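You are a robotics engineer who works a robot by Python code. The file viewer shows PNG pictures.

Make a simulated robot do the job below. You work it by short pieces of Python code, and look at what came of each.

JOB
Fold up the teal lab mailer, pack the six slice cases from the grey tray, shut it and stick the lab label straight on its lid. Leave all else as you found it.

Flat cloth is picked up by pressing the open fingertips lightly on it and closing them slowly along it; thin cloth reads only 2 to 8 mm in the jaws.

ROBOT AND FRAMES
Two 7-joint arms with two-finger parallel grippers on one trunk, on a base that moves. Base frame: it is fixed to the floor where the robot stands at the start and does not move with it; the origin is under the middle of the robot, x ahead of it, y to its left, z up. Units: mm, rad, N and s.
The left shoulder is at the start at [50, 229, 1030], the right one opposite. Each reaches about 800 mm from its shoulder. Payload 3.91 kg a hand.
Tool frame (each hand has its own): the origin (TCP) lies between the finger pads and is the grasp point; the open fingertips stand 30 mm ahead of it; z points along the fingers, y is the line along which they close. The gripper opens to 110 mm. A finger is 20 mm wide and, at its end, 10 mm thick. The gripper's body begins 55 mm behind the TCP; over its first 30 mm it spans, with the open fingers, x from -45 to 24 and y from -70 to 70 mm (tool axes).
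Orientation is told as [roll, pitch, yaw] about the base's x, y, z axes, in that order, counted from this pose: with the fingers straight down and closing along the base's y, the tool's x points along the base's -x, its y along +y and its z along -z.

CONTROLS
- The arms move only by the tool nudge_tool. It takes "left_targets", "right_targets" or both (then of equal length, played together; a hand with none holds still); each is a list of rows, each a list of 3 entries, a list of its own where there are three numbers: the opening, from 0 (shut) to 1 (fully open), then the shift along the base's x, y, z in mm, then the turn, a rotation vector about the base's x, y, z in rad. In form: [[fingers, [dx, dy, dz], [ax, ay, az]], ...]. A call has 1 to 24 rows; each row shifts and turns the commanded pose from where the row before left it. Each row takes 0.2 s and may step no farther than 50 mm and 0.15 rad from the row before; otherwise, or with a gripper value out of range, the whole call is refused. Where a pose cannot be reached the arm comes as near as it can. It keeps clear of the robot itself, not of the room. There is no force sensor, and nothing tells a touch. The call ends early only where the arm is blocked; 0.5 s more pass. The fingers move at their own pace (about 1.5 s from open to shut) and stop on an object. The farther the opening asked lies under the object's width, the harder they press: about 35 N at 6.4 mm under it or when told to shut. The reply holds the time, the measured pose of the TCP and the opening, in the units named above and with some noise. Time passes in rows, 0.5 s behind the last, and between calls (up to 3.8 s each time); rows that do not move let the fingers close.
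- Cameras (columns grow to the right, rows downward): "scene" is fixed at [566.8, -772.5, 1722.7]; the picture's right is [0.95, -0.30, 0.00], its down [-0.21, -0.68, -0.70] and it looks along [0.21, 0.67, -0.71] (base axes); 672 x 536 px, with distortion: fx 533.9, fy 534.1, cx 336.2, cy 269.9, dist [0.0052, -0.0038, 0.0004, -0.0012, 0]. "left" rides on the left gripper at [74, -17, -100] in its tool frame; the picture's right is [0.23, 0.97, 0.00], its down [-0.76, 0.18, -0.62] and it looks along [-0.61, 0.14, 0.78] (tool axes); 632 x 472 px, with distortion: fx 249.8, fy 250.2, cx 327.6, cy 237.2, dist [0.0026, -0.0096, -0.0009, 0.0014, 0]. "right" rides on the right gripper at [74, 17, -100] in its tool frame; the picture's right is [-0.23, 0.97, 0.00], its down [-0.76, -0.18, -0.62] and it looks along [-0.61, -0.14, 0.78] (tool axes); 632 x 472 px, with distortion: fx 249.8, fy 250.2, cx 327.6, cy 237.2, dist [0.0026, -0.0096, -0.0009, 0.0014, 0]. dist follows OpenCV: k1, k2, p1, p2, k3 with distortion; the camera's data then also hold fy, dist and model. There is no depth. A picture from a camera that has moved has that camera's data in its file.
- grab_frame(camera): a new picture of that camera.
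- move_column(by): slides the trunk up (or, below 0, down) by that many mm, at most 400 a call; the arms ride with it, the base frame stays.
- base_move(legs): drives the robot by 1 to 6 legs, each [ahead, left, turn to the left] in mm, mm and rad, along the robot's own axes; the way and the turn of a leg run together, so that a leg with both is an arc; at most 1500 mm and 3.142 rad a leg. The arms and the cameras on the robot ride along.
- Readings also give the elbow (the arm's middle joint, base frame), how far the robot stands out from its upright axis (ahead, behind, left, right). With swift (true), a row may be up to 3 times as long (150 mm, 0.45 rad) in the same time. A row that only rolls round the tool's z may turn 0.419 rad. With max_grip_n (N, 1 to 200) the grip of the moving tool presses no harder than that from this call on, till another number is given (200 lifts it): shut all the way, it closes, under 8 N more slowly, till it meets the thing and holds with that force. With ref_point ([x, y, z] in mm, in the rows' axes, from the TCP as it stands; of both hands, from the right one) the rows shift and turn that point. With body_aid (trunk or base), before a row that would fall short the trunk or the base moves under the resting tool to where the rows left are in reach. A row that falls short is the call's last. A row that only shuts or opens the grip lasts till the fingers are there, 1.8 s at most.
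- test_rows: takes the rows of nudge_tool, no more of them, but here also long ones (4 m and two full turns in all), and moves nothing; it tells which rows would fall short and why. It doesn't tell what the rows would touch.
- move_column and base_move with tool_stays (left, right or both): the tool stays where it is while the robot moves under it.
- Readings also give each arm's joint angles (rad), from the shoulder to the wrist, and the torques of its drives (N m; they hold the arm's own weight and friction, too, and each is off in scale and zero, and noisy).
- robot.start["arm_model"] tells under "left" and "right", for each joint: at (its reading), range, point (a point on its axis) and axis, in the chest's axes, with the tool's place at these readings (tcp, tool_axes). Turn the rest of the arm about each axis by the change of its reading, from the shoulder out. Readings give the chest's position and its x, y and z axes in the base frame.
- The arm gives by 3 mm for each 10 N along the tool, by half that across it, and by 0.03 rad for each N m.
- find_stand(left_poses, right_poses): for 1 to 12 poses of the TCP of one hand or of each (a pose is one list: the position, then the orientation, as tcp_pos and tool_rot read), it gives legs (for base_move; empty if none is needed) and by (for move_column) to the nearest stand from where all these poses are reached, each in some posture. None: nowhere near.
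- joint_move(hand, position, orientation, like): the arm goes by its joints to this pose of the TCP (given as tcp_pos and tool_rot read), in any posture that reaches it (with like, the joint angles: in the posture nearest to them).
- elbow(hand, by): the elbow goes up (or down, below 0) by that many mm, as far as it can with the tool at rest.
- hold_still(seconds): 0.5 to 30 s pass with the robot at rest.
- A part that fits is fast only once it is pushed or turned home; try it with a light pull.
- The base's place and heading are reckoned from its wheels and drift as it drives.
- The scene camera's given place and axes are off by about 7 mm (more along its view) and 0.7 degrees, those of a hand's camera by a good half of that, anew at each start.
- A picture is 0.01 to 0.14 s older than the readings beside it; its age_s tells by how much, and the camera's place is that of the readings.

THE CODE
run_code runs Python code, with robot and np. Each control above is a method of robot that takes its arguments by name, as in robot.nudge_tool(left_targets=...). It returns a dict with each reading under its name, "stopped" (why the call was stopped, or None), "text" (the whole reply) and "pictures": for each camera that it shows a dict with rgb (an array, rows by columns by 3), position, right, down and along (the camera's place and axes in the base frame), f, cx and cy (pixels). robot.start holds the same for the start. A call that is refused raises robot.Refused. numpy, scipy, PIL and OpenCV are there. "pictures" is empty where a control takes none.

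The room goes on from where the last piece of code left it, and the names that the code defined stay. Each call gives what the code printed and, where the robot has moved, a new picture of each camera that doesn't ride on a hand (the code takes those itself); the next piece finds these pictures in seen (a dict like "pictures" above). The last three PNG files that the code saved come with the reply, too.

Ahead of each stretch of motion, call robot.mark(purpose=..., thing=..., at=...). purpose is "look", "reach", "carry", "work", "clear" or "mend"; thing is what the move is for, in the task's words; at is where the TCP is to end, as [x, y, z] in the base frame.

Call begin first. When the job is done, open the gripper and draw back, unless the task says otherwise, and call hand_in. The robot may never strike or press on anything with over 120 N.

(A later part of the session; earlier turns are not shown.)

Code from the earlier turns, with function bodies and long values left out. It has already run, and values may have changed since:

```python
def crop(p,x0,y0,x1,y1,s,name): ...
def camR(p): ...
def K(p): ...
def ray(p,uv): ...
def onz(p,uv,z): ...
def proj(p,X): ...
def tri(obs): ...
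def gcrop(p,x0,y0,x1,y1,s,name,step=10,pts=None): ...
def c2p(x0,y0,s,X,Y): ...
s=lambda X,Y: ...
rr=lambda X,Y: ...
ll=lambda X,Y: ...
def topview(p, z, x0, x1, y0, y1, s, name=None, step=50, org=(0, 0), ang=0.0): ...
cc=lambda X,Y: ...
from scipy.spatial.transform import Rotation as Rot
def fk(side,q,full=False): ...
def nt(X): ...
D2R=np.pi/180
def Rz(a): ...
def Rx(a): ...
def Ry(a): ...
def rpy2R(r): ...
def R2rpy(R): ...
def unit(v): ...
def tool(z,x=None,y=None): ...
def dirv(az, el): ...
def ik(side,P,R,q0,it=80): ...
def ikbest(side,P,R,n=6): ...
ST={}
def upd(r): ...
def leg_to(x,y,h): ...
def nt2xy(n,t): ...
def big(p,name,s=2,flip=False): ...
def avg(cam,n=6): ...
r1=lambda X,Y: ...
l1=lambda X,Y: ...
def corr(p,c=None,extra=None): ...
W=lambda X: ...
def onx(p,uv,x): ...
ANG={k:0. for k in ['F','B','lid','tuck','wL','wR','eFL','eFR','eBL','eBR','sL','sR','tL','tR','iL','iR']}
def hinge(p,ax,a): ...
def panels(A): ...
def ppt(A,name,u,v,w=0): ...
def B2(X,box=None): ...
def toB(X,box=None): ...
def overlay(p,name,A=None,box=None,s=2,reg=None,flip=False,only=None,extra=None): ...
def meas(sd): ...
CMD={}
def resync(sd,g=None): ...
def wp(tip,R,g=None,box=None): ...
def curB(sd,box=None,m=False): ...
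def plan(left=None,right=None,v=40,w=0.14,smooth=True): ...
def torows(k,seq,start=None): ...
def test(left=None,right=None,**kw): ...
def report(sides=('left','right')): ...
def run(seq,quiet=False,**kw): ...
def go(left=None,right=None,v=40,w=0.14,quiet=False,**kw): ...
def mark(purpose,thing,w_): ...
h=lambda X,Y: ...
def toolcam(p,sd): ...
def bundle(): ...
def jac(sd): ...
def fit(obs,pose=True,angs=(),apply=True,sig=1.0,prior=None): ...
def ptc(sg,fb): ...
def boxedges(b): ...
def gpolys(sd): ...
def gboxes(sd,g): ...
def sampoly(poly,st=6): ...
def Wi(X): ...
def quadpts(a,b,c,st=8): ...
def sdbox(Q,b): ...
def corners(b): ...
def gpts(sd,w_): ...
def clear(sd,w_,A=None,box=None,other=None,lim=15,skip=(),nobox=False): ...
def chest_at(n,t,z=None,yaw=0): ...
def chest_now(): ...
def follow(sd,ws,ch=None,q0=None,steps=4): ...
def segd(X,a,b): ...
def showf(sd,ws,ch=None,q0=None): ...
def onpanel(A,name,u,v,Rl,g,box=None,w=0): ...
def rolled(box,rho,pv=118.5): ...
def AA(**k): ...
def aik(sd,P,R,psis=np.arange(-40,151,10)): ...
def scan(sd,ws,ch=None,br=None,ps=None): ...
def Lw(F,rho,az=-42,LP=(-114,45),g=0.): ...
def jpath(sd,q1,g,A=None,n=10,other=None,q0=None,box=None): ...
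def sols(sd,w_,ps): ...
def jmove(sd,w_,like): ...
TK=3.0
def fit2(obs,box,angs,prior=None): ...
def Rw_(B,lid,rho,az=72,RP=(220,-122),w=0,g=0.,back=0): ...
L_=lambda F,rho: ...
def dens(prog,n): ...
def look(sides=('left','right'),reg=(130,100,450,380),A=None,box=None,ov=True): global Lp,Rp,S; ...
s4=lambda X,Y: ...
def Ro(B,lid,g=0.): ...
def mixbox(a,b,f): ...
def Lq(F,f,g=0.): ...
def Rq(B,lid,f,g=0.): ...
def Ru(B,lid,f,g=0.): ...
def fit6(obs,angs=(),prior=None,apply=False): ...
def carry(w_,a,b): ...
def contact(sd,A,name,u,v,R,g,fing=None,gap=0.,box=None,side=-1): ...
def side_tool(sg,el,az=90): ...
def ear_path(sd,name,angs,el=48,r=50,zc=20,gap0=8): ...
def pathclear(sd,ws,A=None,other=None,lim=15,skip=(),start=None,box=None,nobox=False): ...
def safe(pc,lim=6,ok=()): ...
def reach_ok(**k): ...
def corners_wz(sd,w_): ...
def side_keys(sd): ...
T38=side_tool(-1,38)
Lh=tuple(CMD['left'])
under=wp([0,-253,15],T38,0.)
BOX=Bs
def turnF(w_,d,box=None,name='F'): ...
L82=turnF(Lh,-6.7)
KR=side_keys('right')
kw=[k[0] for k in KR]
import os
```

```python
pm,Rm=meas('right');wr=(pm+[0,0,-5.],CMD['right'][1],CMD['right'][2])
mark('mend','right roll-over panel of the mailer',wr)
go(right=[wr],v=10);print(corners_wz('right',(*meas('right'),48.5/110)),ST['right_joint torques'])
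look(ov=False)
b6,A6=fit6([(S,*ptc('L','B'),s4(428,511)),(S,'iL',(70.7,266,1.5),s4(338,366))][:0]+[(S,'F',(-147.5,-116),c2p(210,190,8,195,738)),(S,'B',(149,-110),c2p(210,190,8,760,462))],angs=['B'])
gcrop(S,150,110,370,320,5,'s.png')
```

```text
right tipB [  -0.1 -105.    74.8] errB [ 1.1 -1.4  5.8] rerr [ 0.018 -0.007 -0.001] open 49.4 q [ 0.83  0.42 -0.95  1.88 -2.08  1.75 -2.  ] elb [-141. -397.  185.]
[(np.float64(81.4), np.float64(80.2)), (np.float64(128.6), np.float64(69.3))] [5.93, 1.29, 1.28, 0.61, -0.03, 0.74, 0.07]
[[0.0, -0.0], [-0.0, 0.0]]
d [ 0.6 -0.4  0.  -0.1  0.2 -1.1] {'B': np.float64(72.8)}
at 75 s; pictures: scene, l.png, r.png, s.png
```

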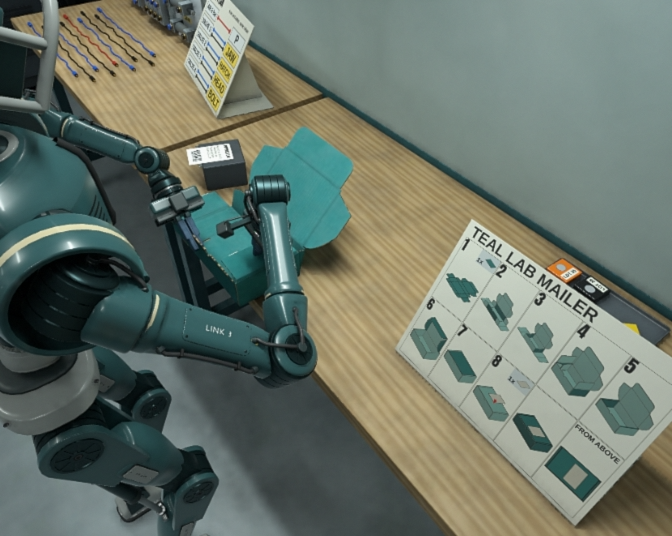

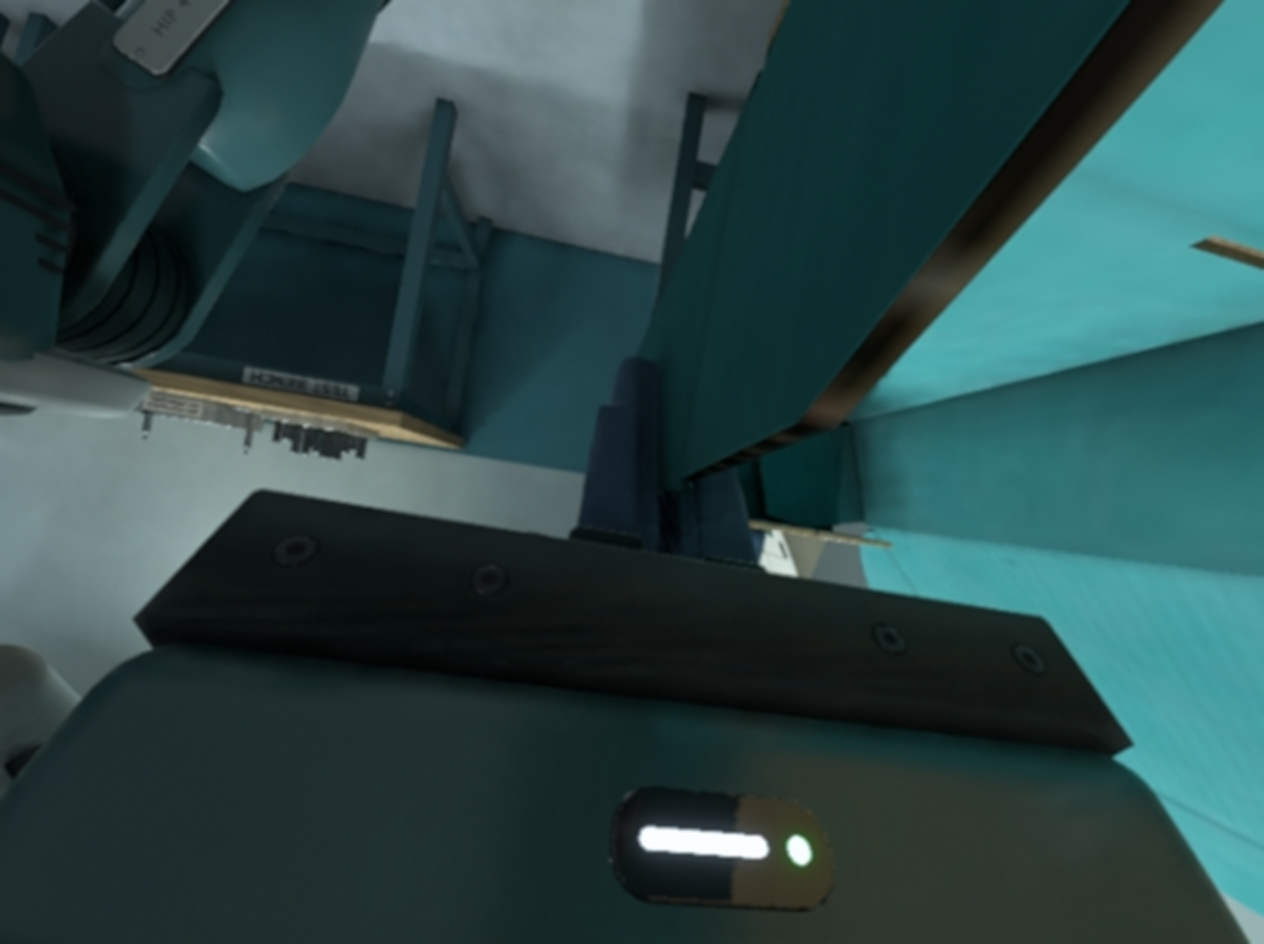

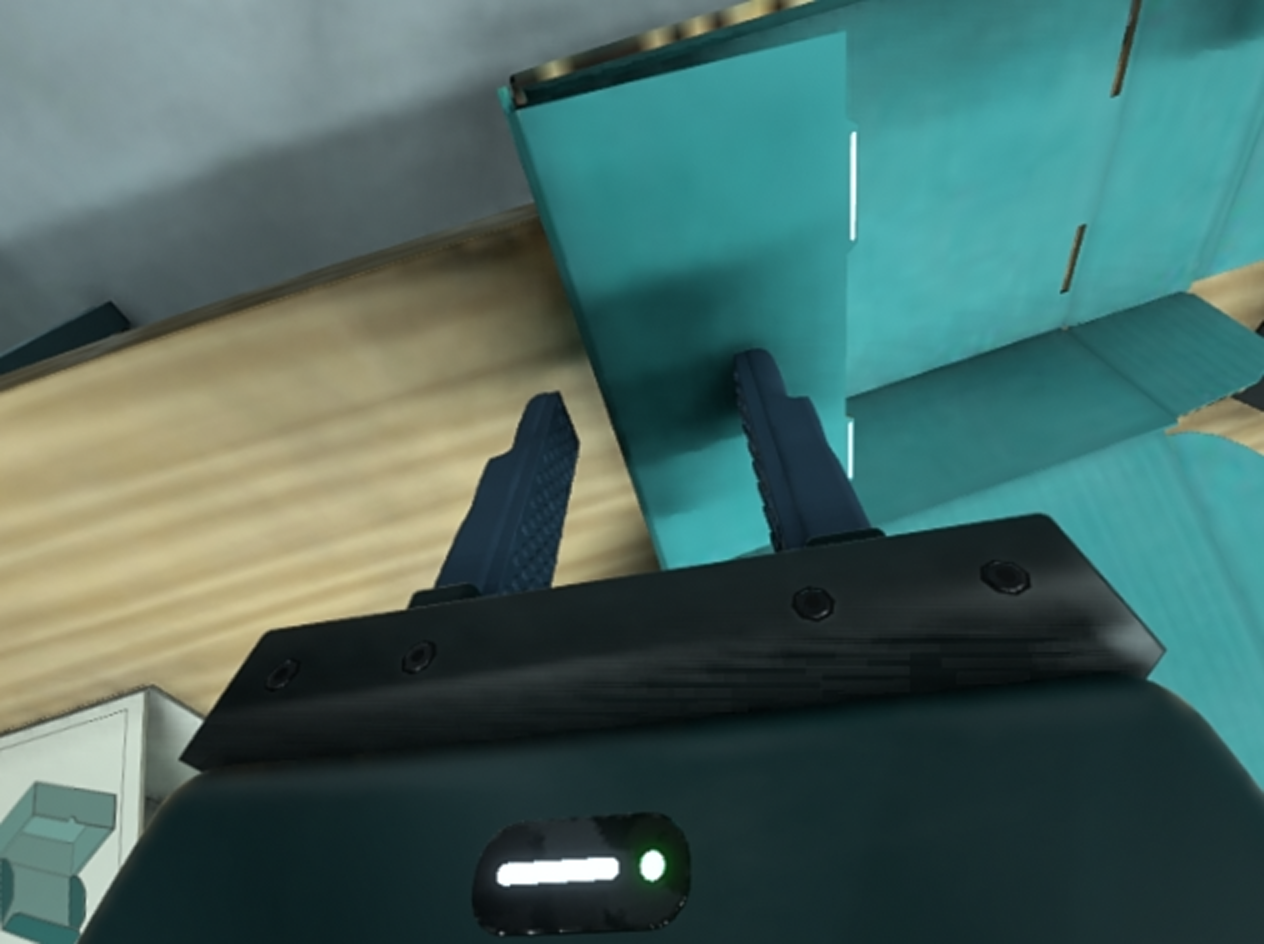

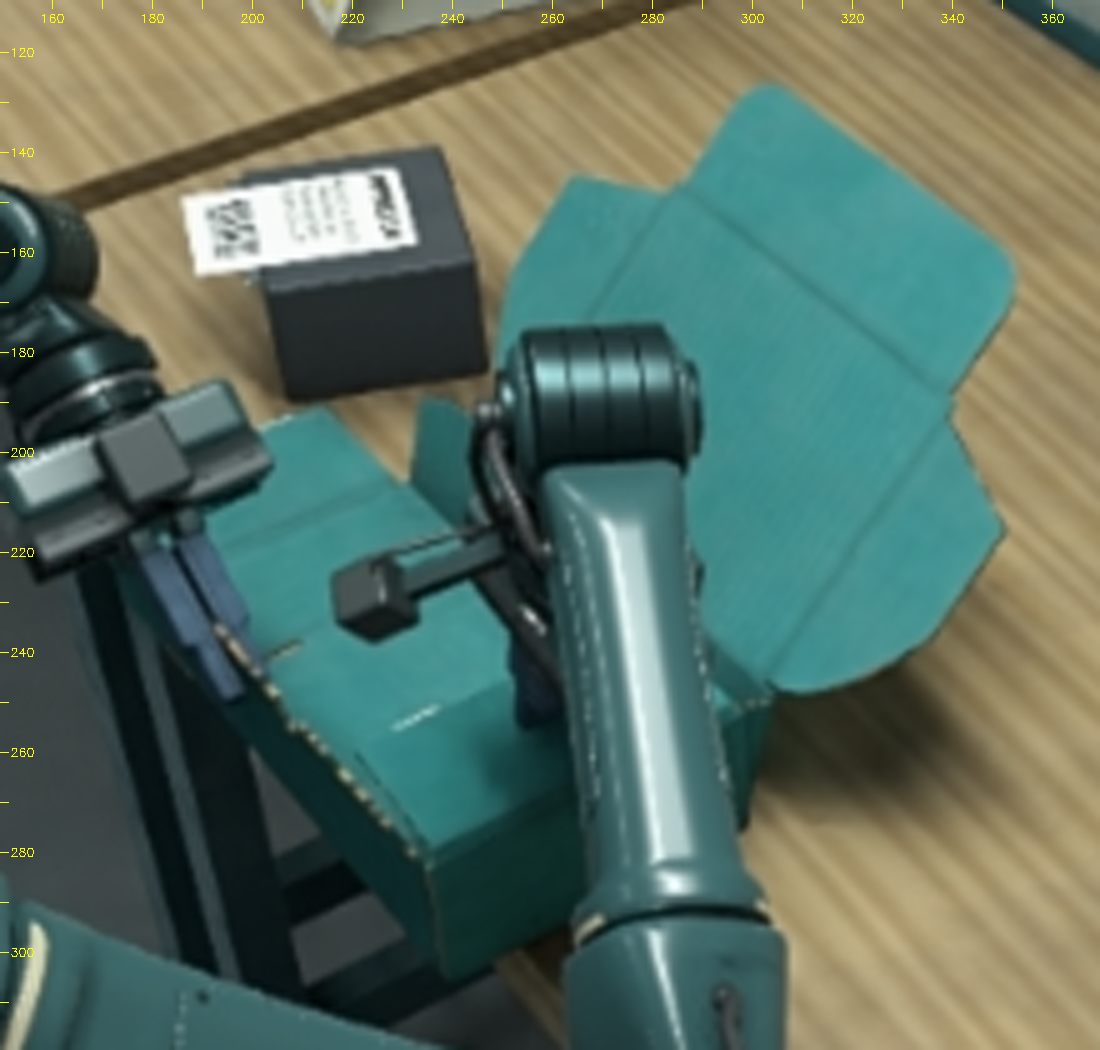

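```python
s5=lambda X,Y:c2p(150,110,5,X,Y)
fit([(Rp,*ptc('L','B'),h(1073,259)),(Rp,'floor',(-24.5,112.3,1.5),h(1116,96)),(Rp,'eBL',(81,188.5,1.5),h(1190,293)),(Rp,'floor',(78,116,1.5),h(1066,327)),(Rp,'B',(149,110),h(1168,432)),
 (S,'wL',(270,170),s5(573,176)),(S,'wR',(270,-170),s5(1004,530)),(S,'B',(149,-110),s5(772,688)),(S,'eBL',(130,188.5),s5(425,399)),(S,'F',(-147.5,-116),s5(424,861)),(S,'iL',(70.7,266,1.5),s5(324,407))],angs=['B','lid','F','sL','eBL'],prior={'sL':1,'eBL':3,'F':2})
def earL(B,e=0,g=0.,back=0,el=60,u=117,v=162):
    d=np.array([-np.sin(el*D2R),-np.cos(el*D2R),0]);return onpanel(AA(B=B,eBL=e),'eBL',u-back*d[0],v-back*d[1],tool(d,x=[0,1,0]),g)
Bn=ANG['B']
p,R,g=CMD['left'];a0=(p,R,.35);a1=(p-58*R[:,2],R,.35)
a2=wp([10,170,110],tool(dirv(-95,54),x=[0,1,0]),.35)
a3=earL(Bn,0,.35,back=48);a4=earL(Bn,0,.35)
print(pathclear('left',[a1,a2,a3,a4],other=tuple(CMD['right']),start=a0,lim=30))
for B in (Bn,82,90): print(clear('left',earL(B),AA(B=B),skip=['eBL'],lim=30))
test(left=[a1,a2,a3,a4,earL(90)]);
```

```text
res [[0.1, 0.1], [0.7, -1.0], [-0.0, -0.4], [-2.6, 1.8], [0.2, -0.2], [0.0, -1.6], [0.9, -0.4], [-0.4, -0.5], [0.2, -1.4], [-0.1, 0.4], [-0.1, 0.2]]
box W [651.1 -88.5 859.3] yaw 0.1 {'B': np.float64(72.7), 'lid': np.float64(-25.2), 'F': np.float64(88.2), 'sL': np.float64(1.1), 'eBL': np.float64(-1.9)}
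{'F': (9, 'f-', '4/23'), 'eFL': (11, 'f-', '4/23'), 'eBL': (17, 'f+', '20/23'), 'wL': (6, 'aux', '22/23'), 'disp': (20, 'cam', '22/23'), 'table': (26, 'f+', '22/23')}
{'disp': (20, 'cam'), 'wL': (6, 'aux')}
{'disp': (24, 'cam'), 'wL': (6, 'aux')}
{'disp': (25, 'cam'), 'wL': (6, 'aux')}
every row is in reach
at 75 s; pictures: scene
```

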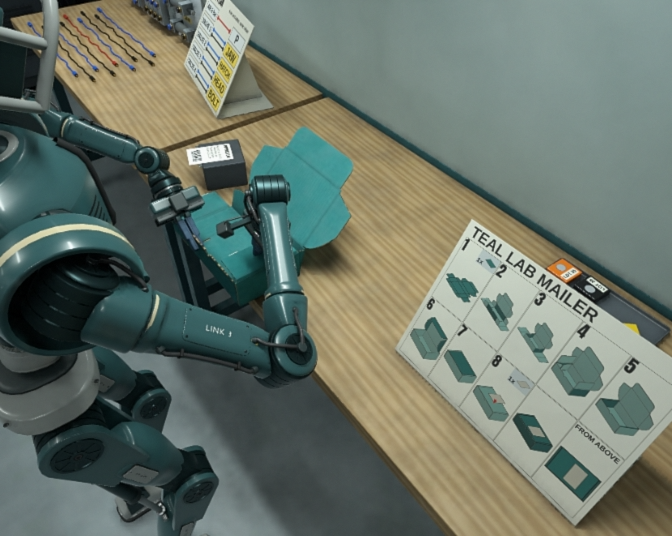

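```python
eL=lambda B,e=0,g=0.,back=0:earL(B,e,g,back,el=59,u=117,v=165)
a3=eL(Bn,0,.35,48);a4=eL(Bn,0,.35)
mark('mend','back wall of the mailer',a4)
go(left=[a0,a1,a2,a3,a4],v=[20,30,40,40,20])
look()
```

```text
left tipB [ 87.4 164.7  41.3] errB [-0.9 -0.3  0.7] rerr [ 0.    -0.002  0.001] open 38.5 q [ 1.06  0.73 -1.15  1.13  1.81 -1.55 -1.18] elb [-139.  360.  258.]
at 78 s; pictures: scene, l.png, r.png, s.png
```

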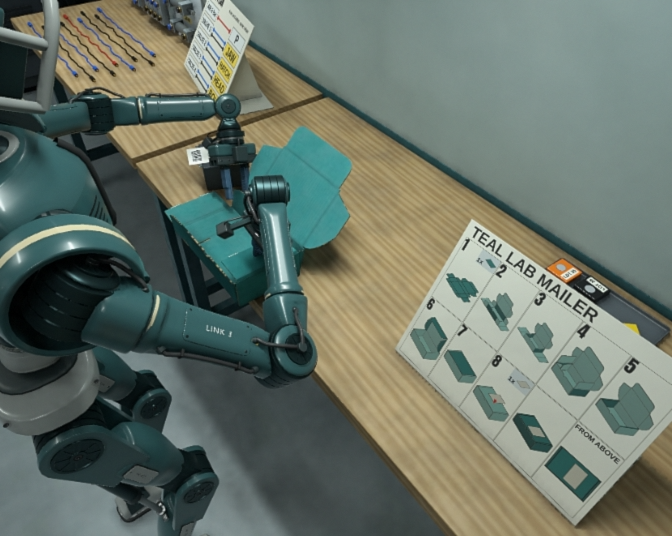

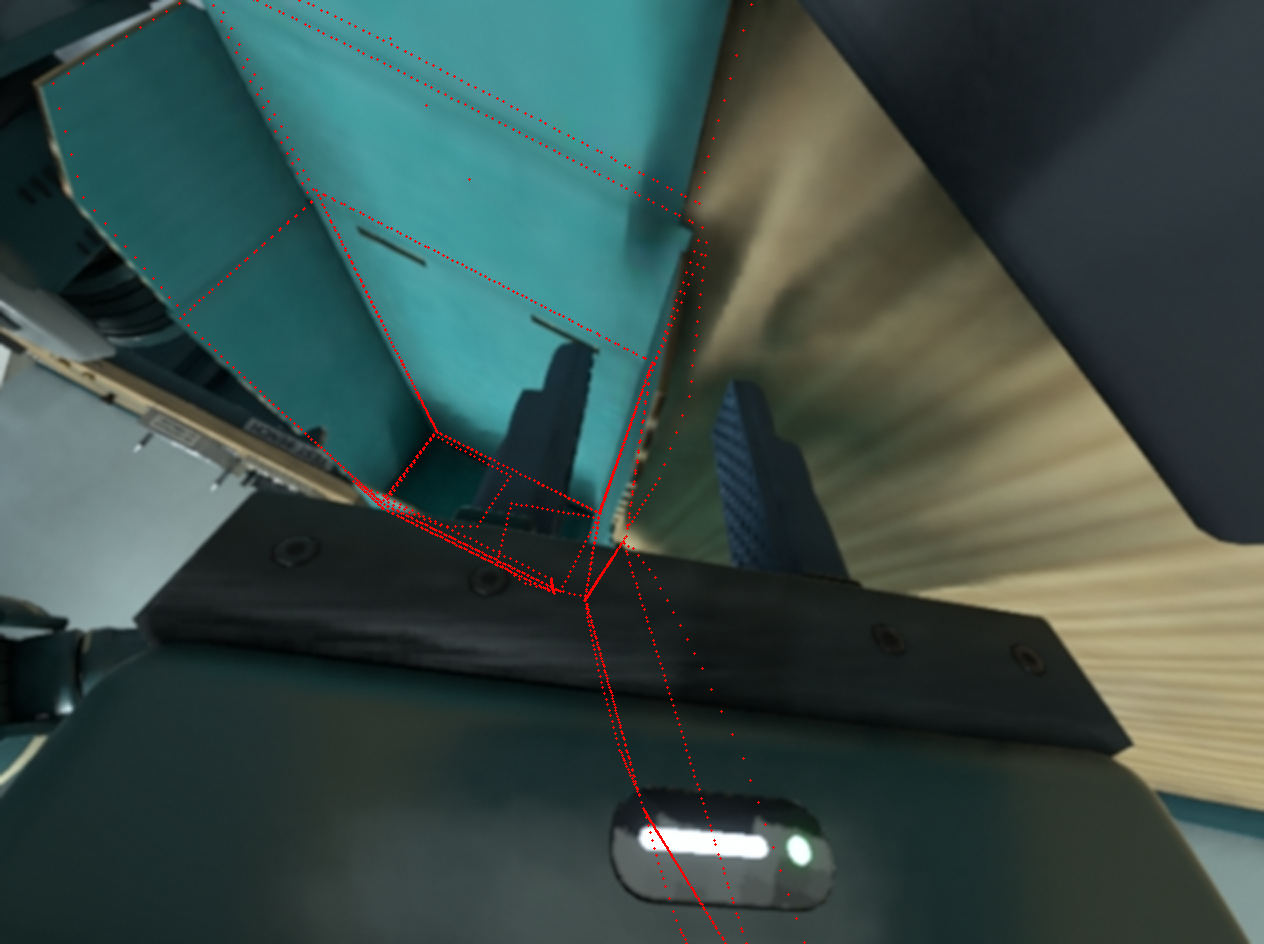

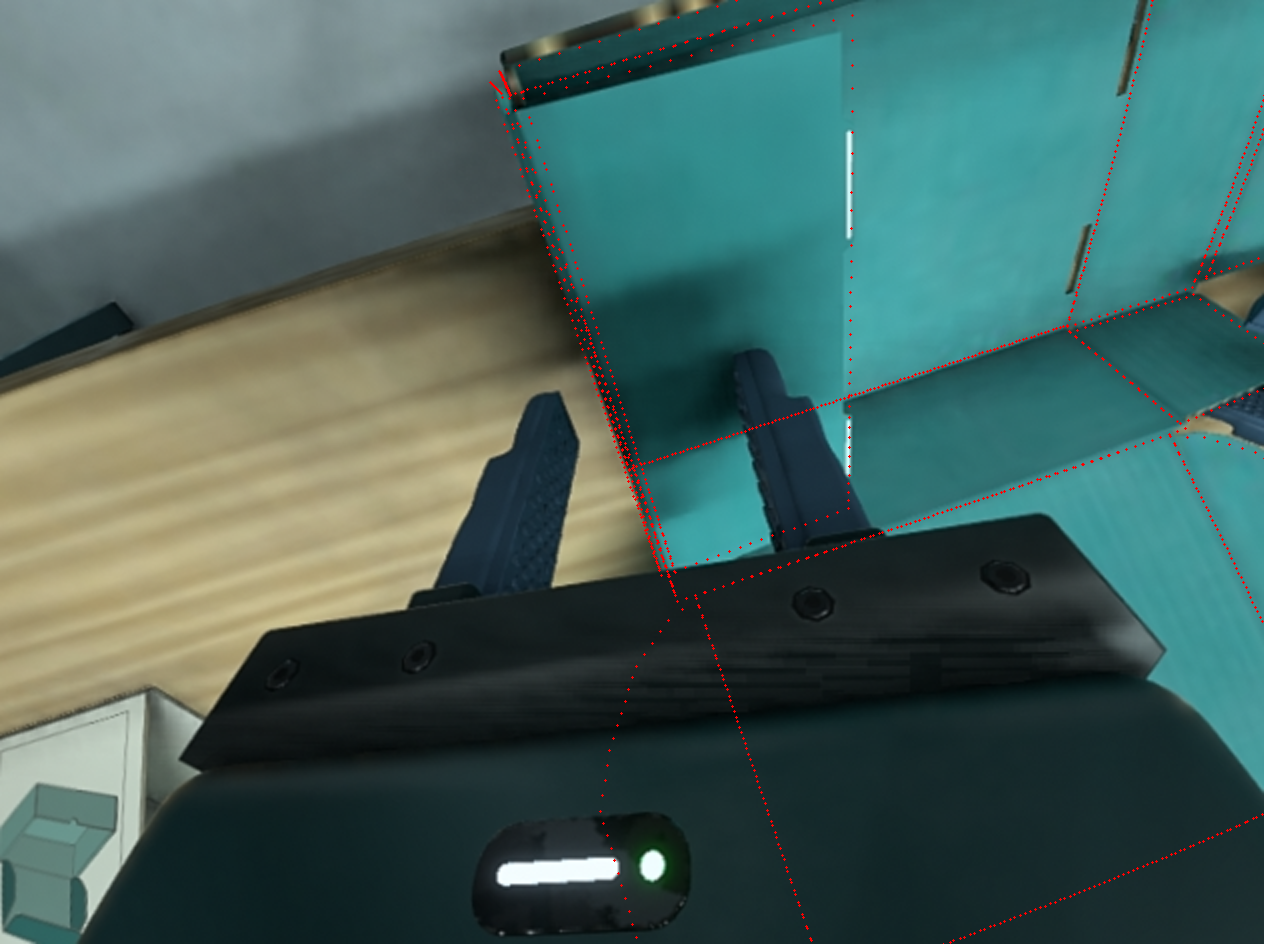

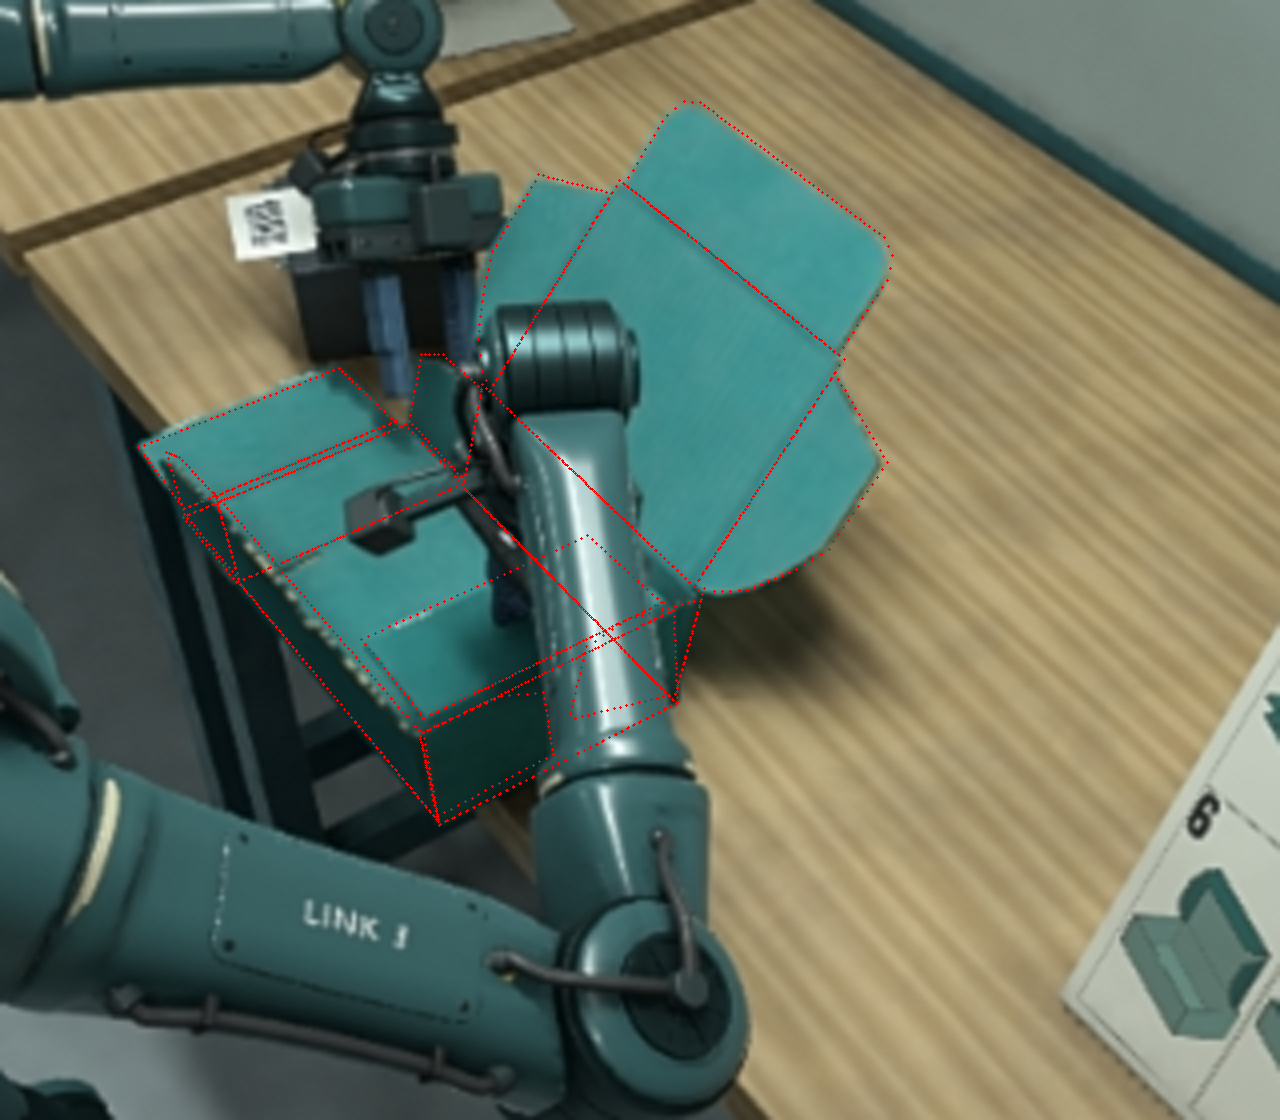

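```python
du=BOX['R']@np.array([-1.2,0,0])
def eLo(B,g=0.): w_=eL(B,0,g);return (w_[0]+du,w_[1],g)
mark('mend','back wall of the mailer',eLo(89))
go(left=[eLo(Bn,.35),eLo(Bn,0.)],quiet=True)
p,R,g=CMD['right'];wr=(p+[0,0,7.]+BOX['R']@[0,2.,0],R,g)
go(left=[eLo(b) for b in (76,80,84,87,89)],right=[wr],v=10)
ANG.update(B=89,F=86,eBL=0);look()
```

```text
left tipB [ 74.3 165.2  41.1] errB [-1.1  0.2 -1.4] rerr [-0.001  0.001 -0.001] open 1.6 q [ 0.96  0.93 -1.13  1.51  1.72 -1.25 -1.16] elb [-189.  410.  265.]
right tipB [  -0.9 -102.5   76.7] errB [-1.5  0.1  0.8] rerr [-0.     0.003 -0.003] open 49.2 q [ 0.85  0.42 -0.98  1.87 -2.07  1.76 -1.98] elb [-136. -398.  194.]
at 81 s; pictures: scene, l.png, r.png, s.png
```

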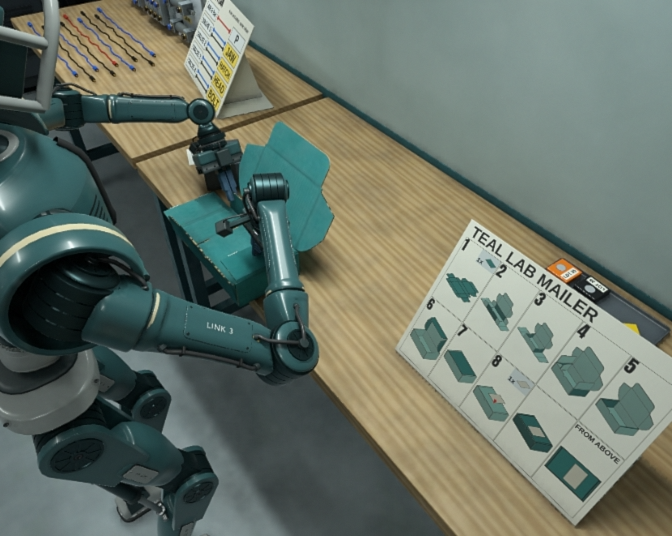

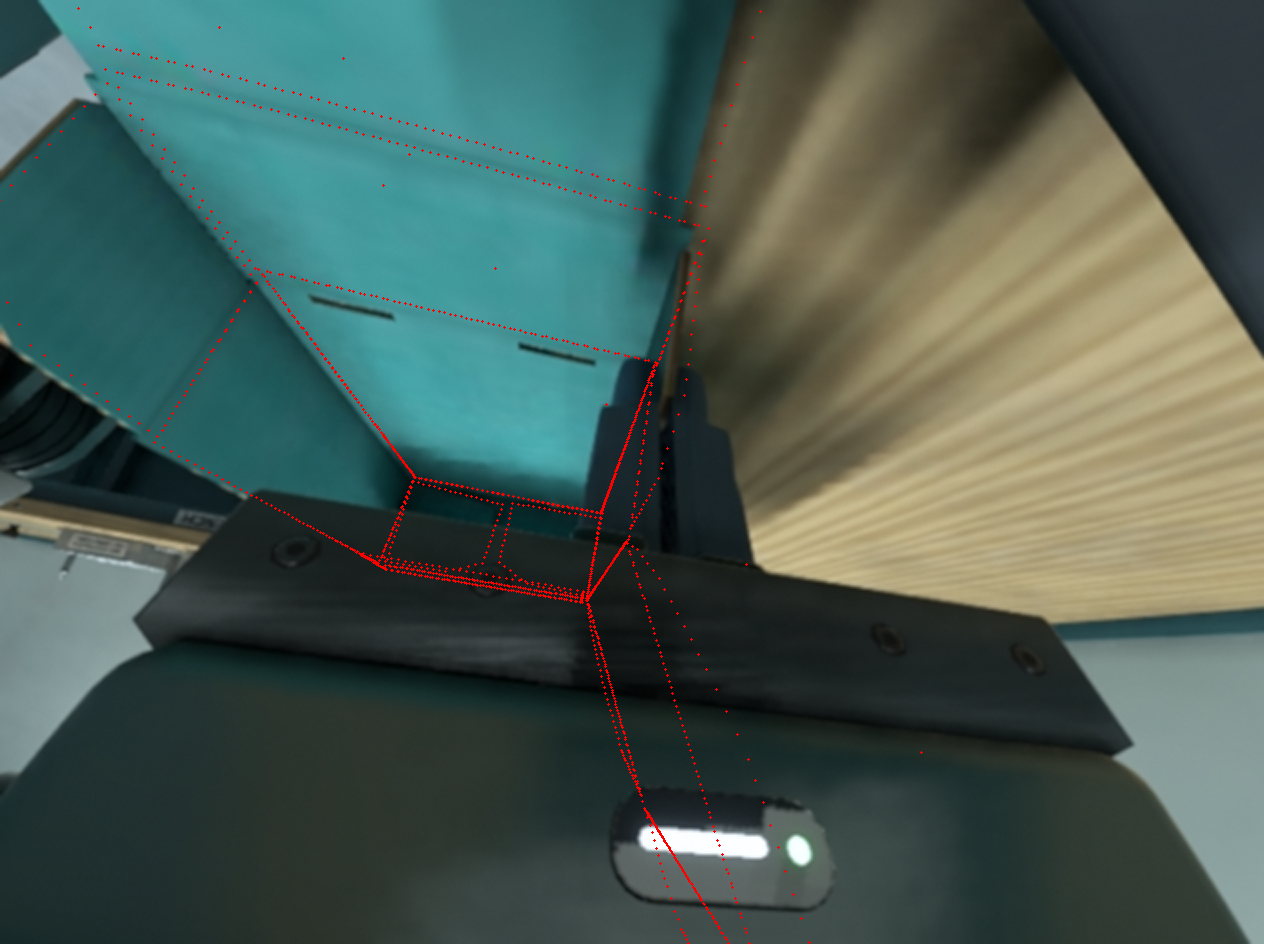

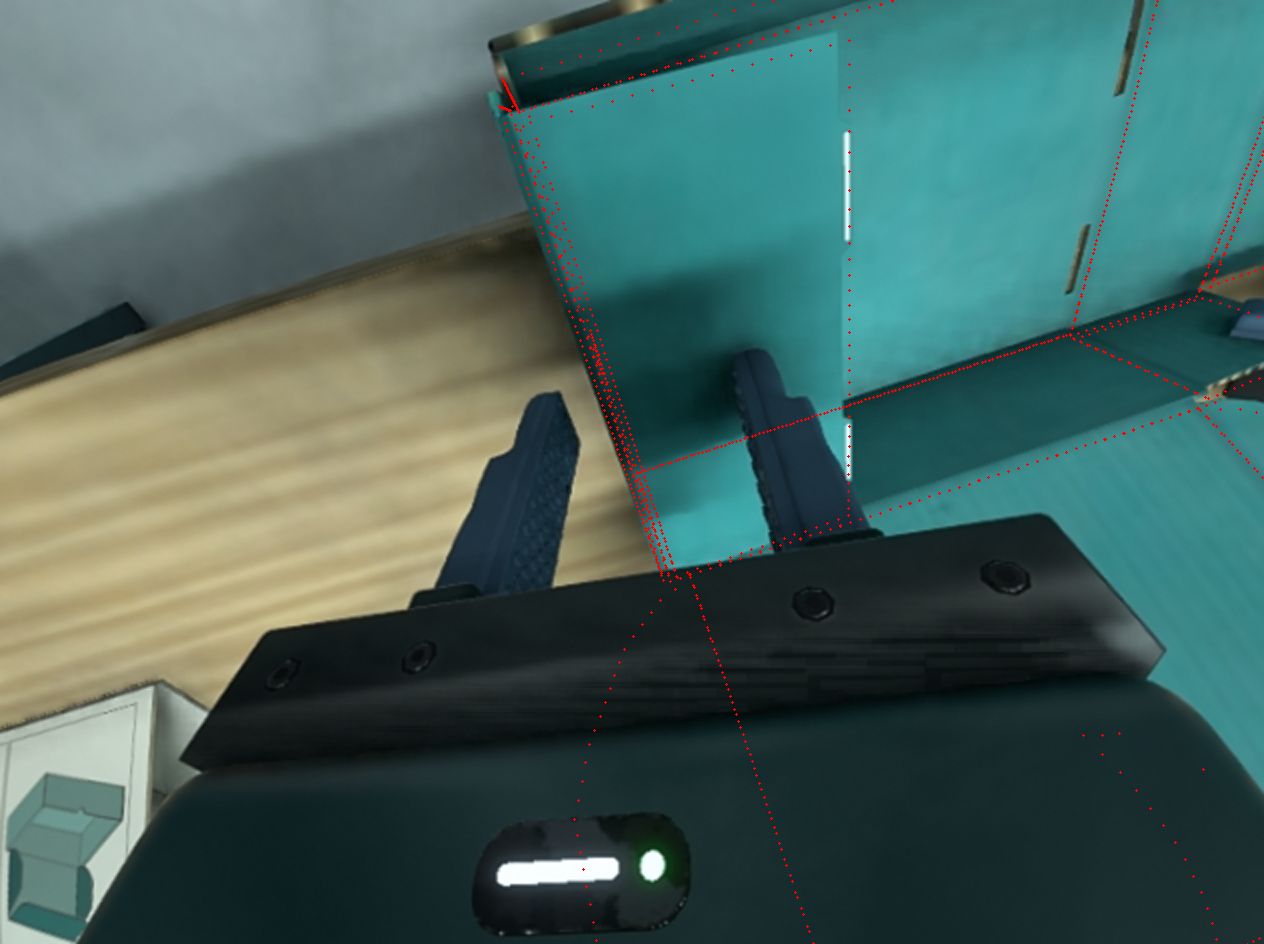

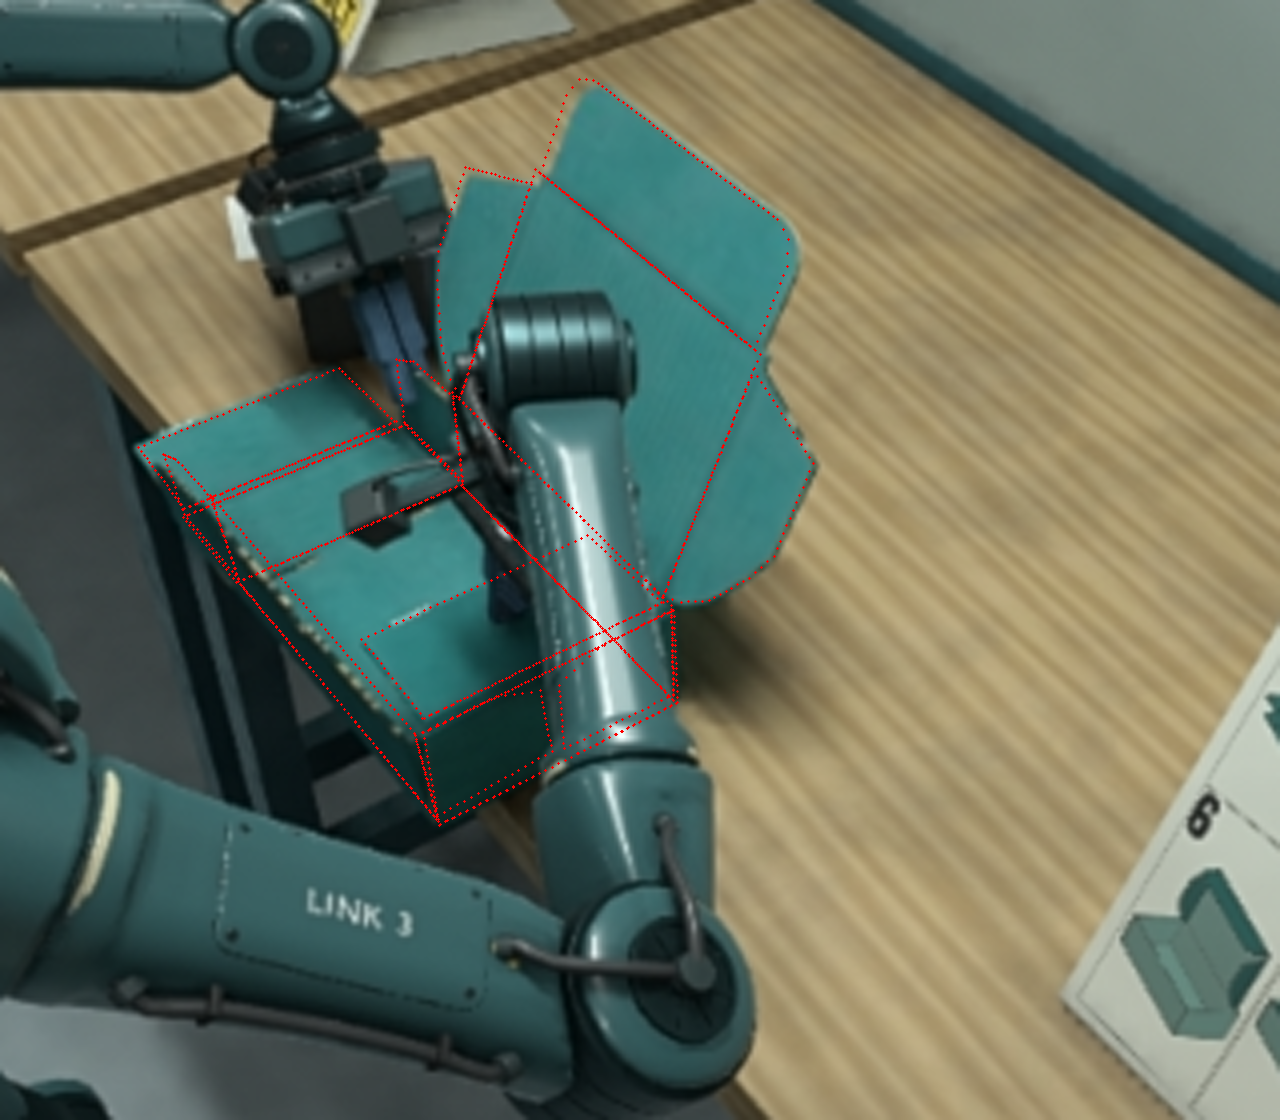

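```python
KR=side_keys('right');kw=[k[0] for k in KR]
print([[tuple(map(float,c)) for c in corners_wz('right',w_)] for w_ in kw[7:]])
w8=contact('right',AA(sR=90,tR=62,iR=38),'iR',0,-(196.5+40),side_tool(-1,76),49/110,fing='+')
print(corners_wz('right',w8))
mark('work','right roll-over panel of the mailer',w8)
go(right=[w8],v=4);print(ST['right_joint torques'])
ANG.update(tR=62,iR=38,F=83);look()
```

```text
[[(77.5, 85.5), (125.2, 62.3)], [(75.4, 70.8), (121.5, 54.0)], [(74.2, 55.8), (122.2, 45.6)], [(75.8, 37.7), (120.7, 34.5)], [(76.7, 28.3), (121.7, 28.3)]]
[(np.float64(77.7), np.float64(71.0)), (np.float64(125.2), np.float64(59.1))]
right tipB [  -1.6 -102.7   65. ] errB [-1.4 -1.2 -0.1] rerr [-0.001  0.007 -0.007] open 49.2 q [ 0.82  0.44 -0.97  1.86 -2.07  1.71 -2.  ] elb [-143. -406.  189.]
[9.12, 1.28, 4.89, 3.23, -0.09, -0.13, 0.04]
at 82 s; pictures: scene, l.png, r.png, s.png
```

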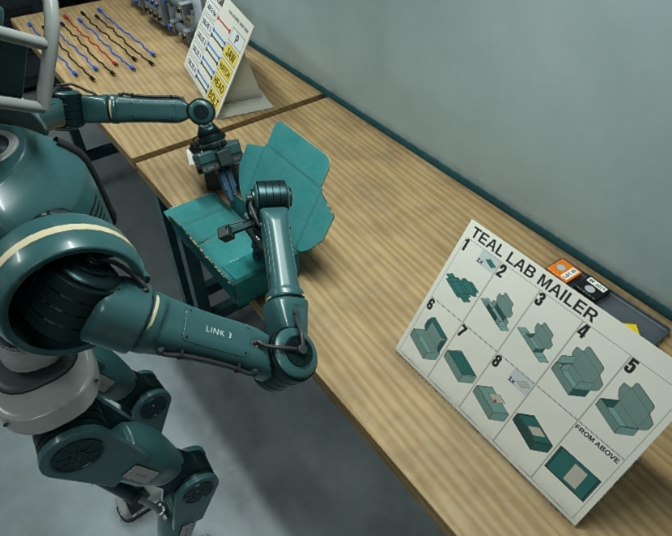

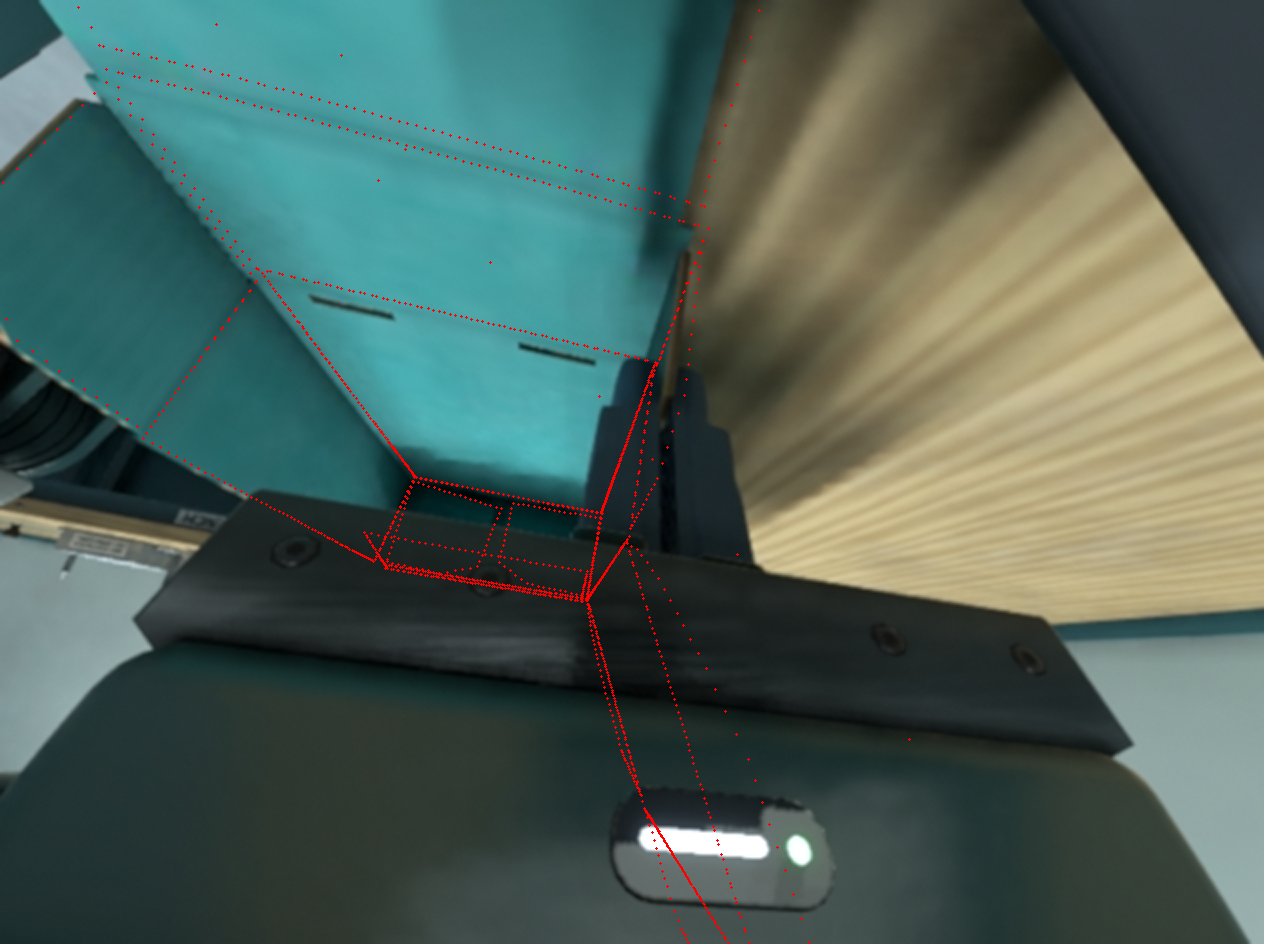

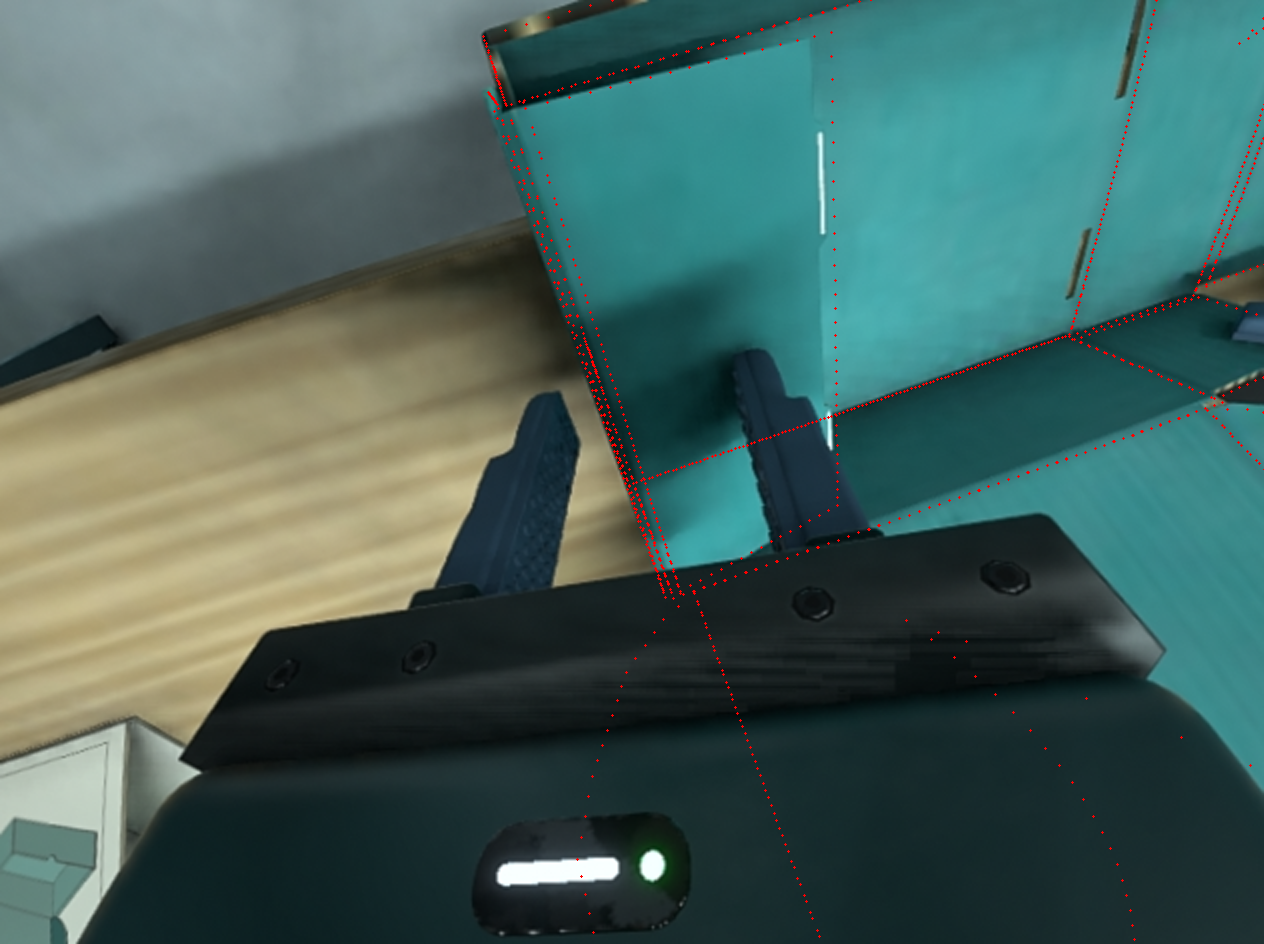

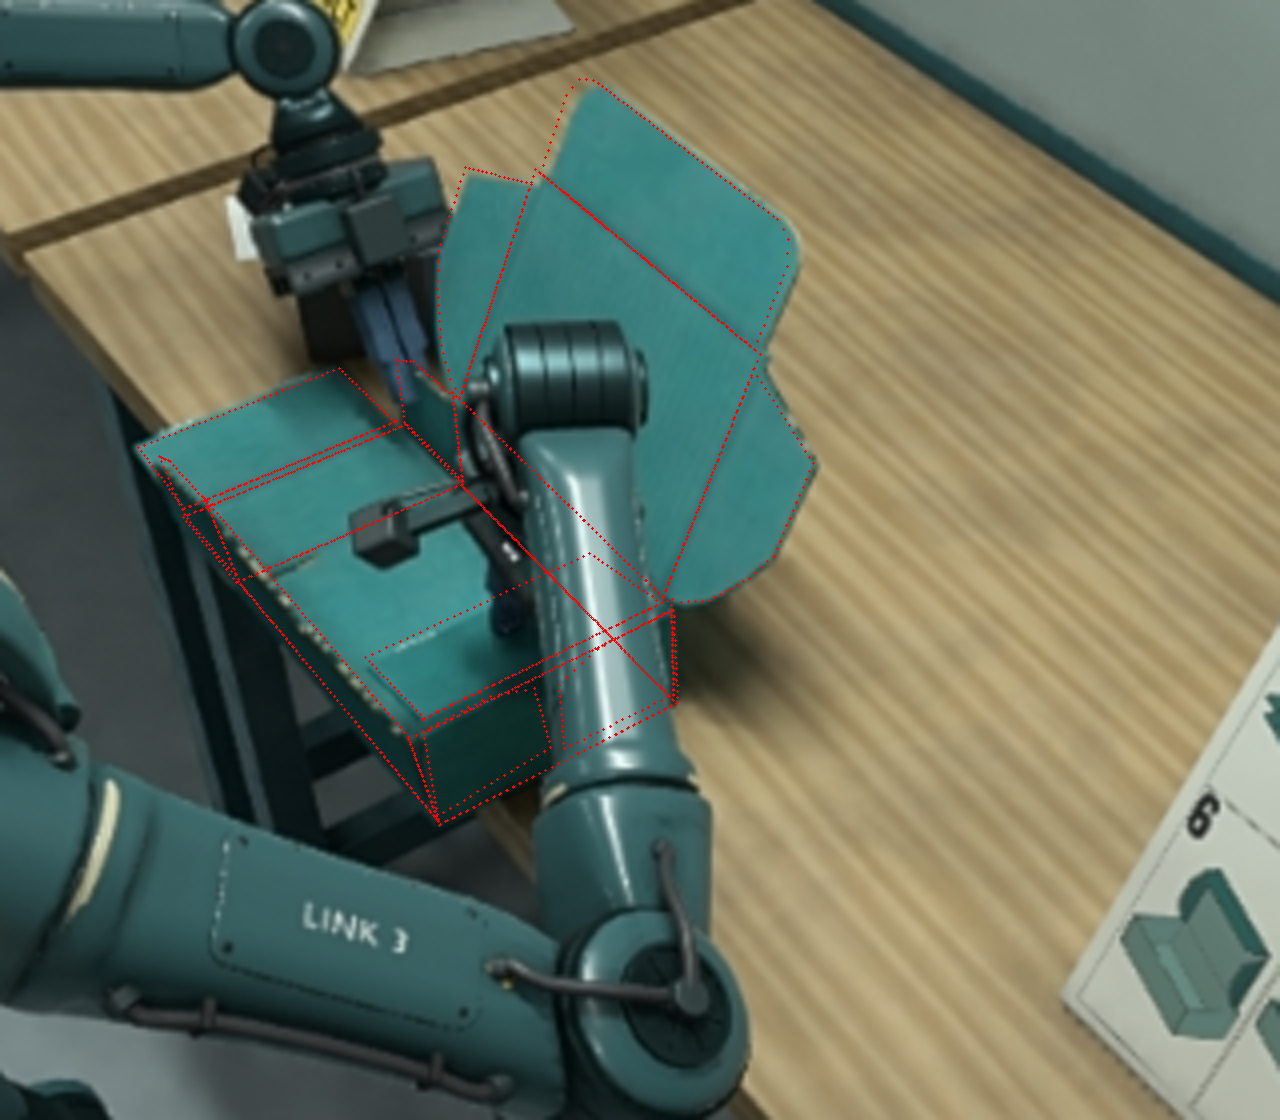

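```python
def guarded(sd,ws,v=5,lim=4.5):
    for w_ in ws:
        go(**{sd:[w_]},v=v,w=.07,quiet=True)
        e=(meas(sd)[0]-CMD[sd][0])@BOX['R'];print(e.round(1),[tuple(map(float,c)) for c in corners_wz(sd,(*meas(sd),ST[sd+'_opening']/110))],ST[sd+'_joint torques'][:4])
        if np.linalg.norm(e-[-1,-1,0])>lim: print('held back');return False
    return True
def ck(sd,t_,i_,r_,el,G):
    sg=1 if sd=='left' else -1;S_='L' if sg>0 else 'R'
    return contact(sd,AA(**{'s'+S_:90,'t'+S_:t_,'i'+S_:i_}),'i'+S_,0,sg*(196.5+r_),side_tool(sg,el),G/110,fing='-' if sg>0 else '+')
ws=[ck('right',72,44,44,80,49),ck('right',78,52,50,85,45),ck('right',82,60,58,90,45)]
print([[tuple(map(float,c)) for c in corners_wz('right',w_)] for w_ in ws])
ok=guarded('right',ws)
ANG.update(tR=82,iR=60);look(('right',))
```

```text
[[(76.5, 57.4), (124.7, 48.9)], [(76.6, 44.4), (121.4, 40.5)], [(77.0, 31.6), (122.0, 31.6)]]
[-1.1 -2.4 -0.3] [(78.7, 57.2), (127.1, 48.5)] [9.83, 0.86, 4.68, 3.0]
[-1.  -1.5  0.9] [(77.8, 45.4), (123.1, 41.4)] [9.84, 1.05, 5.11, 3.13]
[-0.  -1.  -0.6] [(77.6, 31.1), (123.1, 30.9)] [10.16, 0.28, 4.74, 2.59]
at 85 s; pictures: scene, r.png, s.png
```

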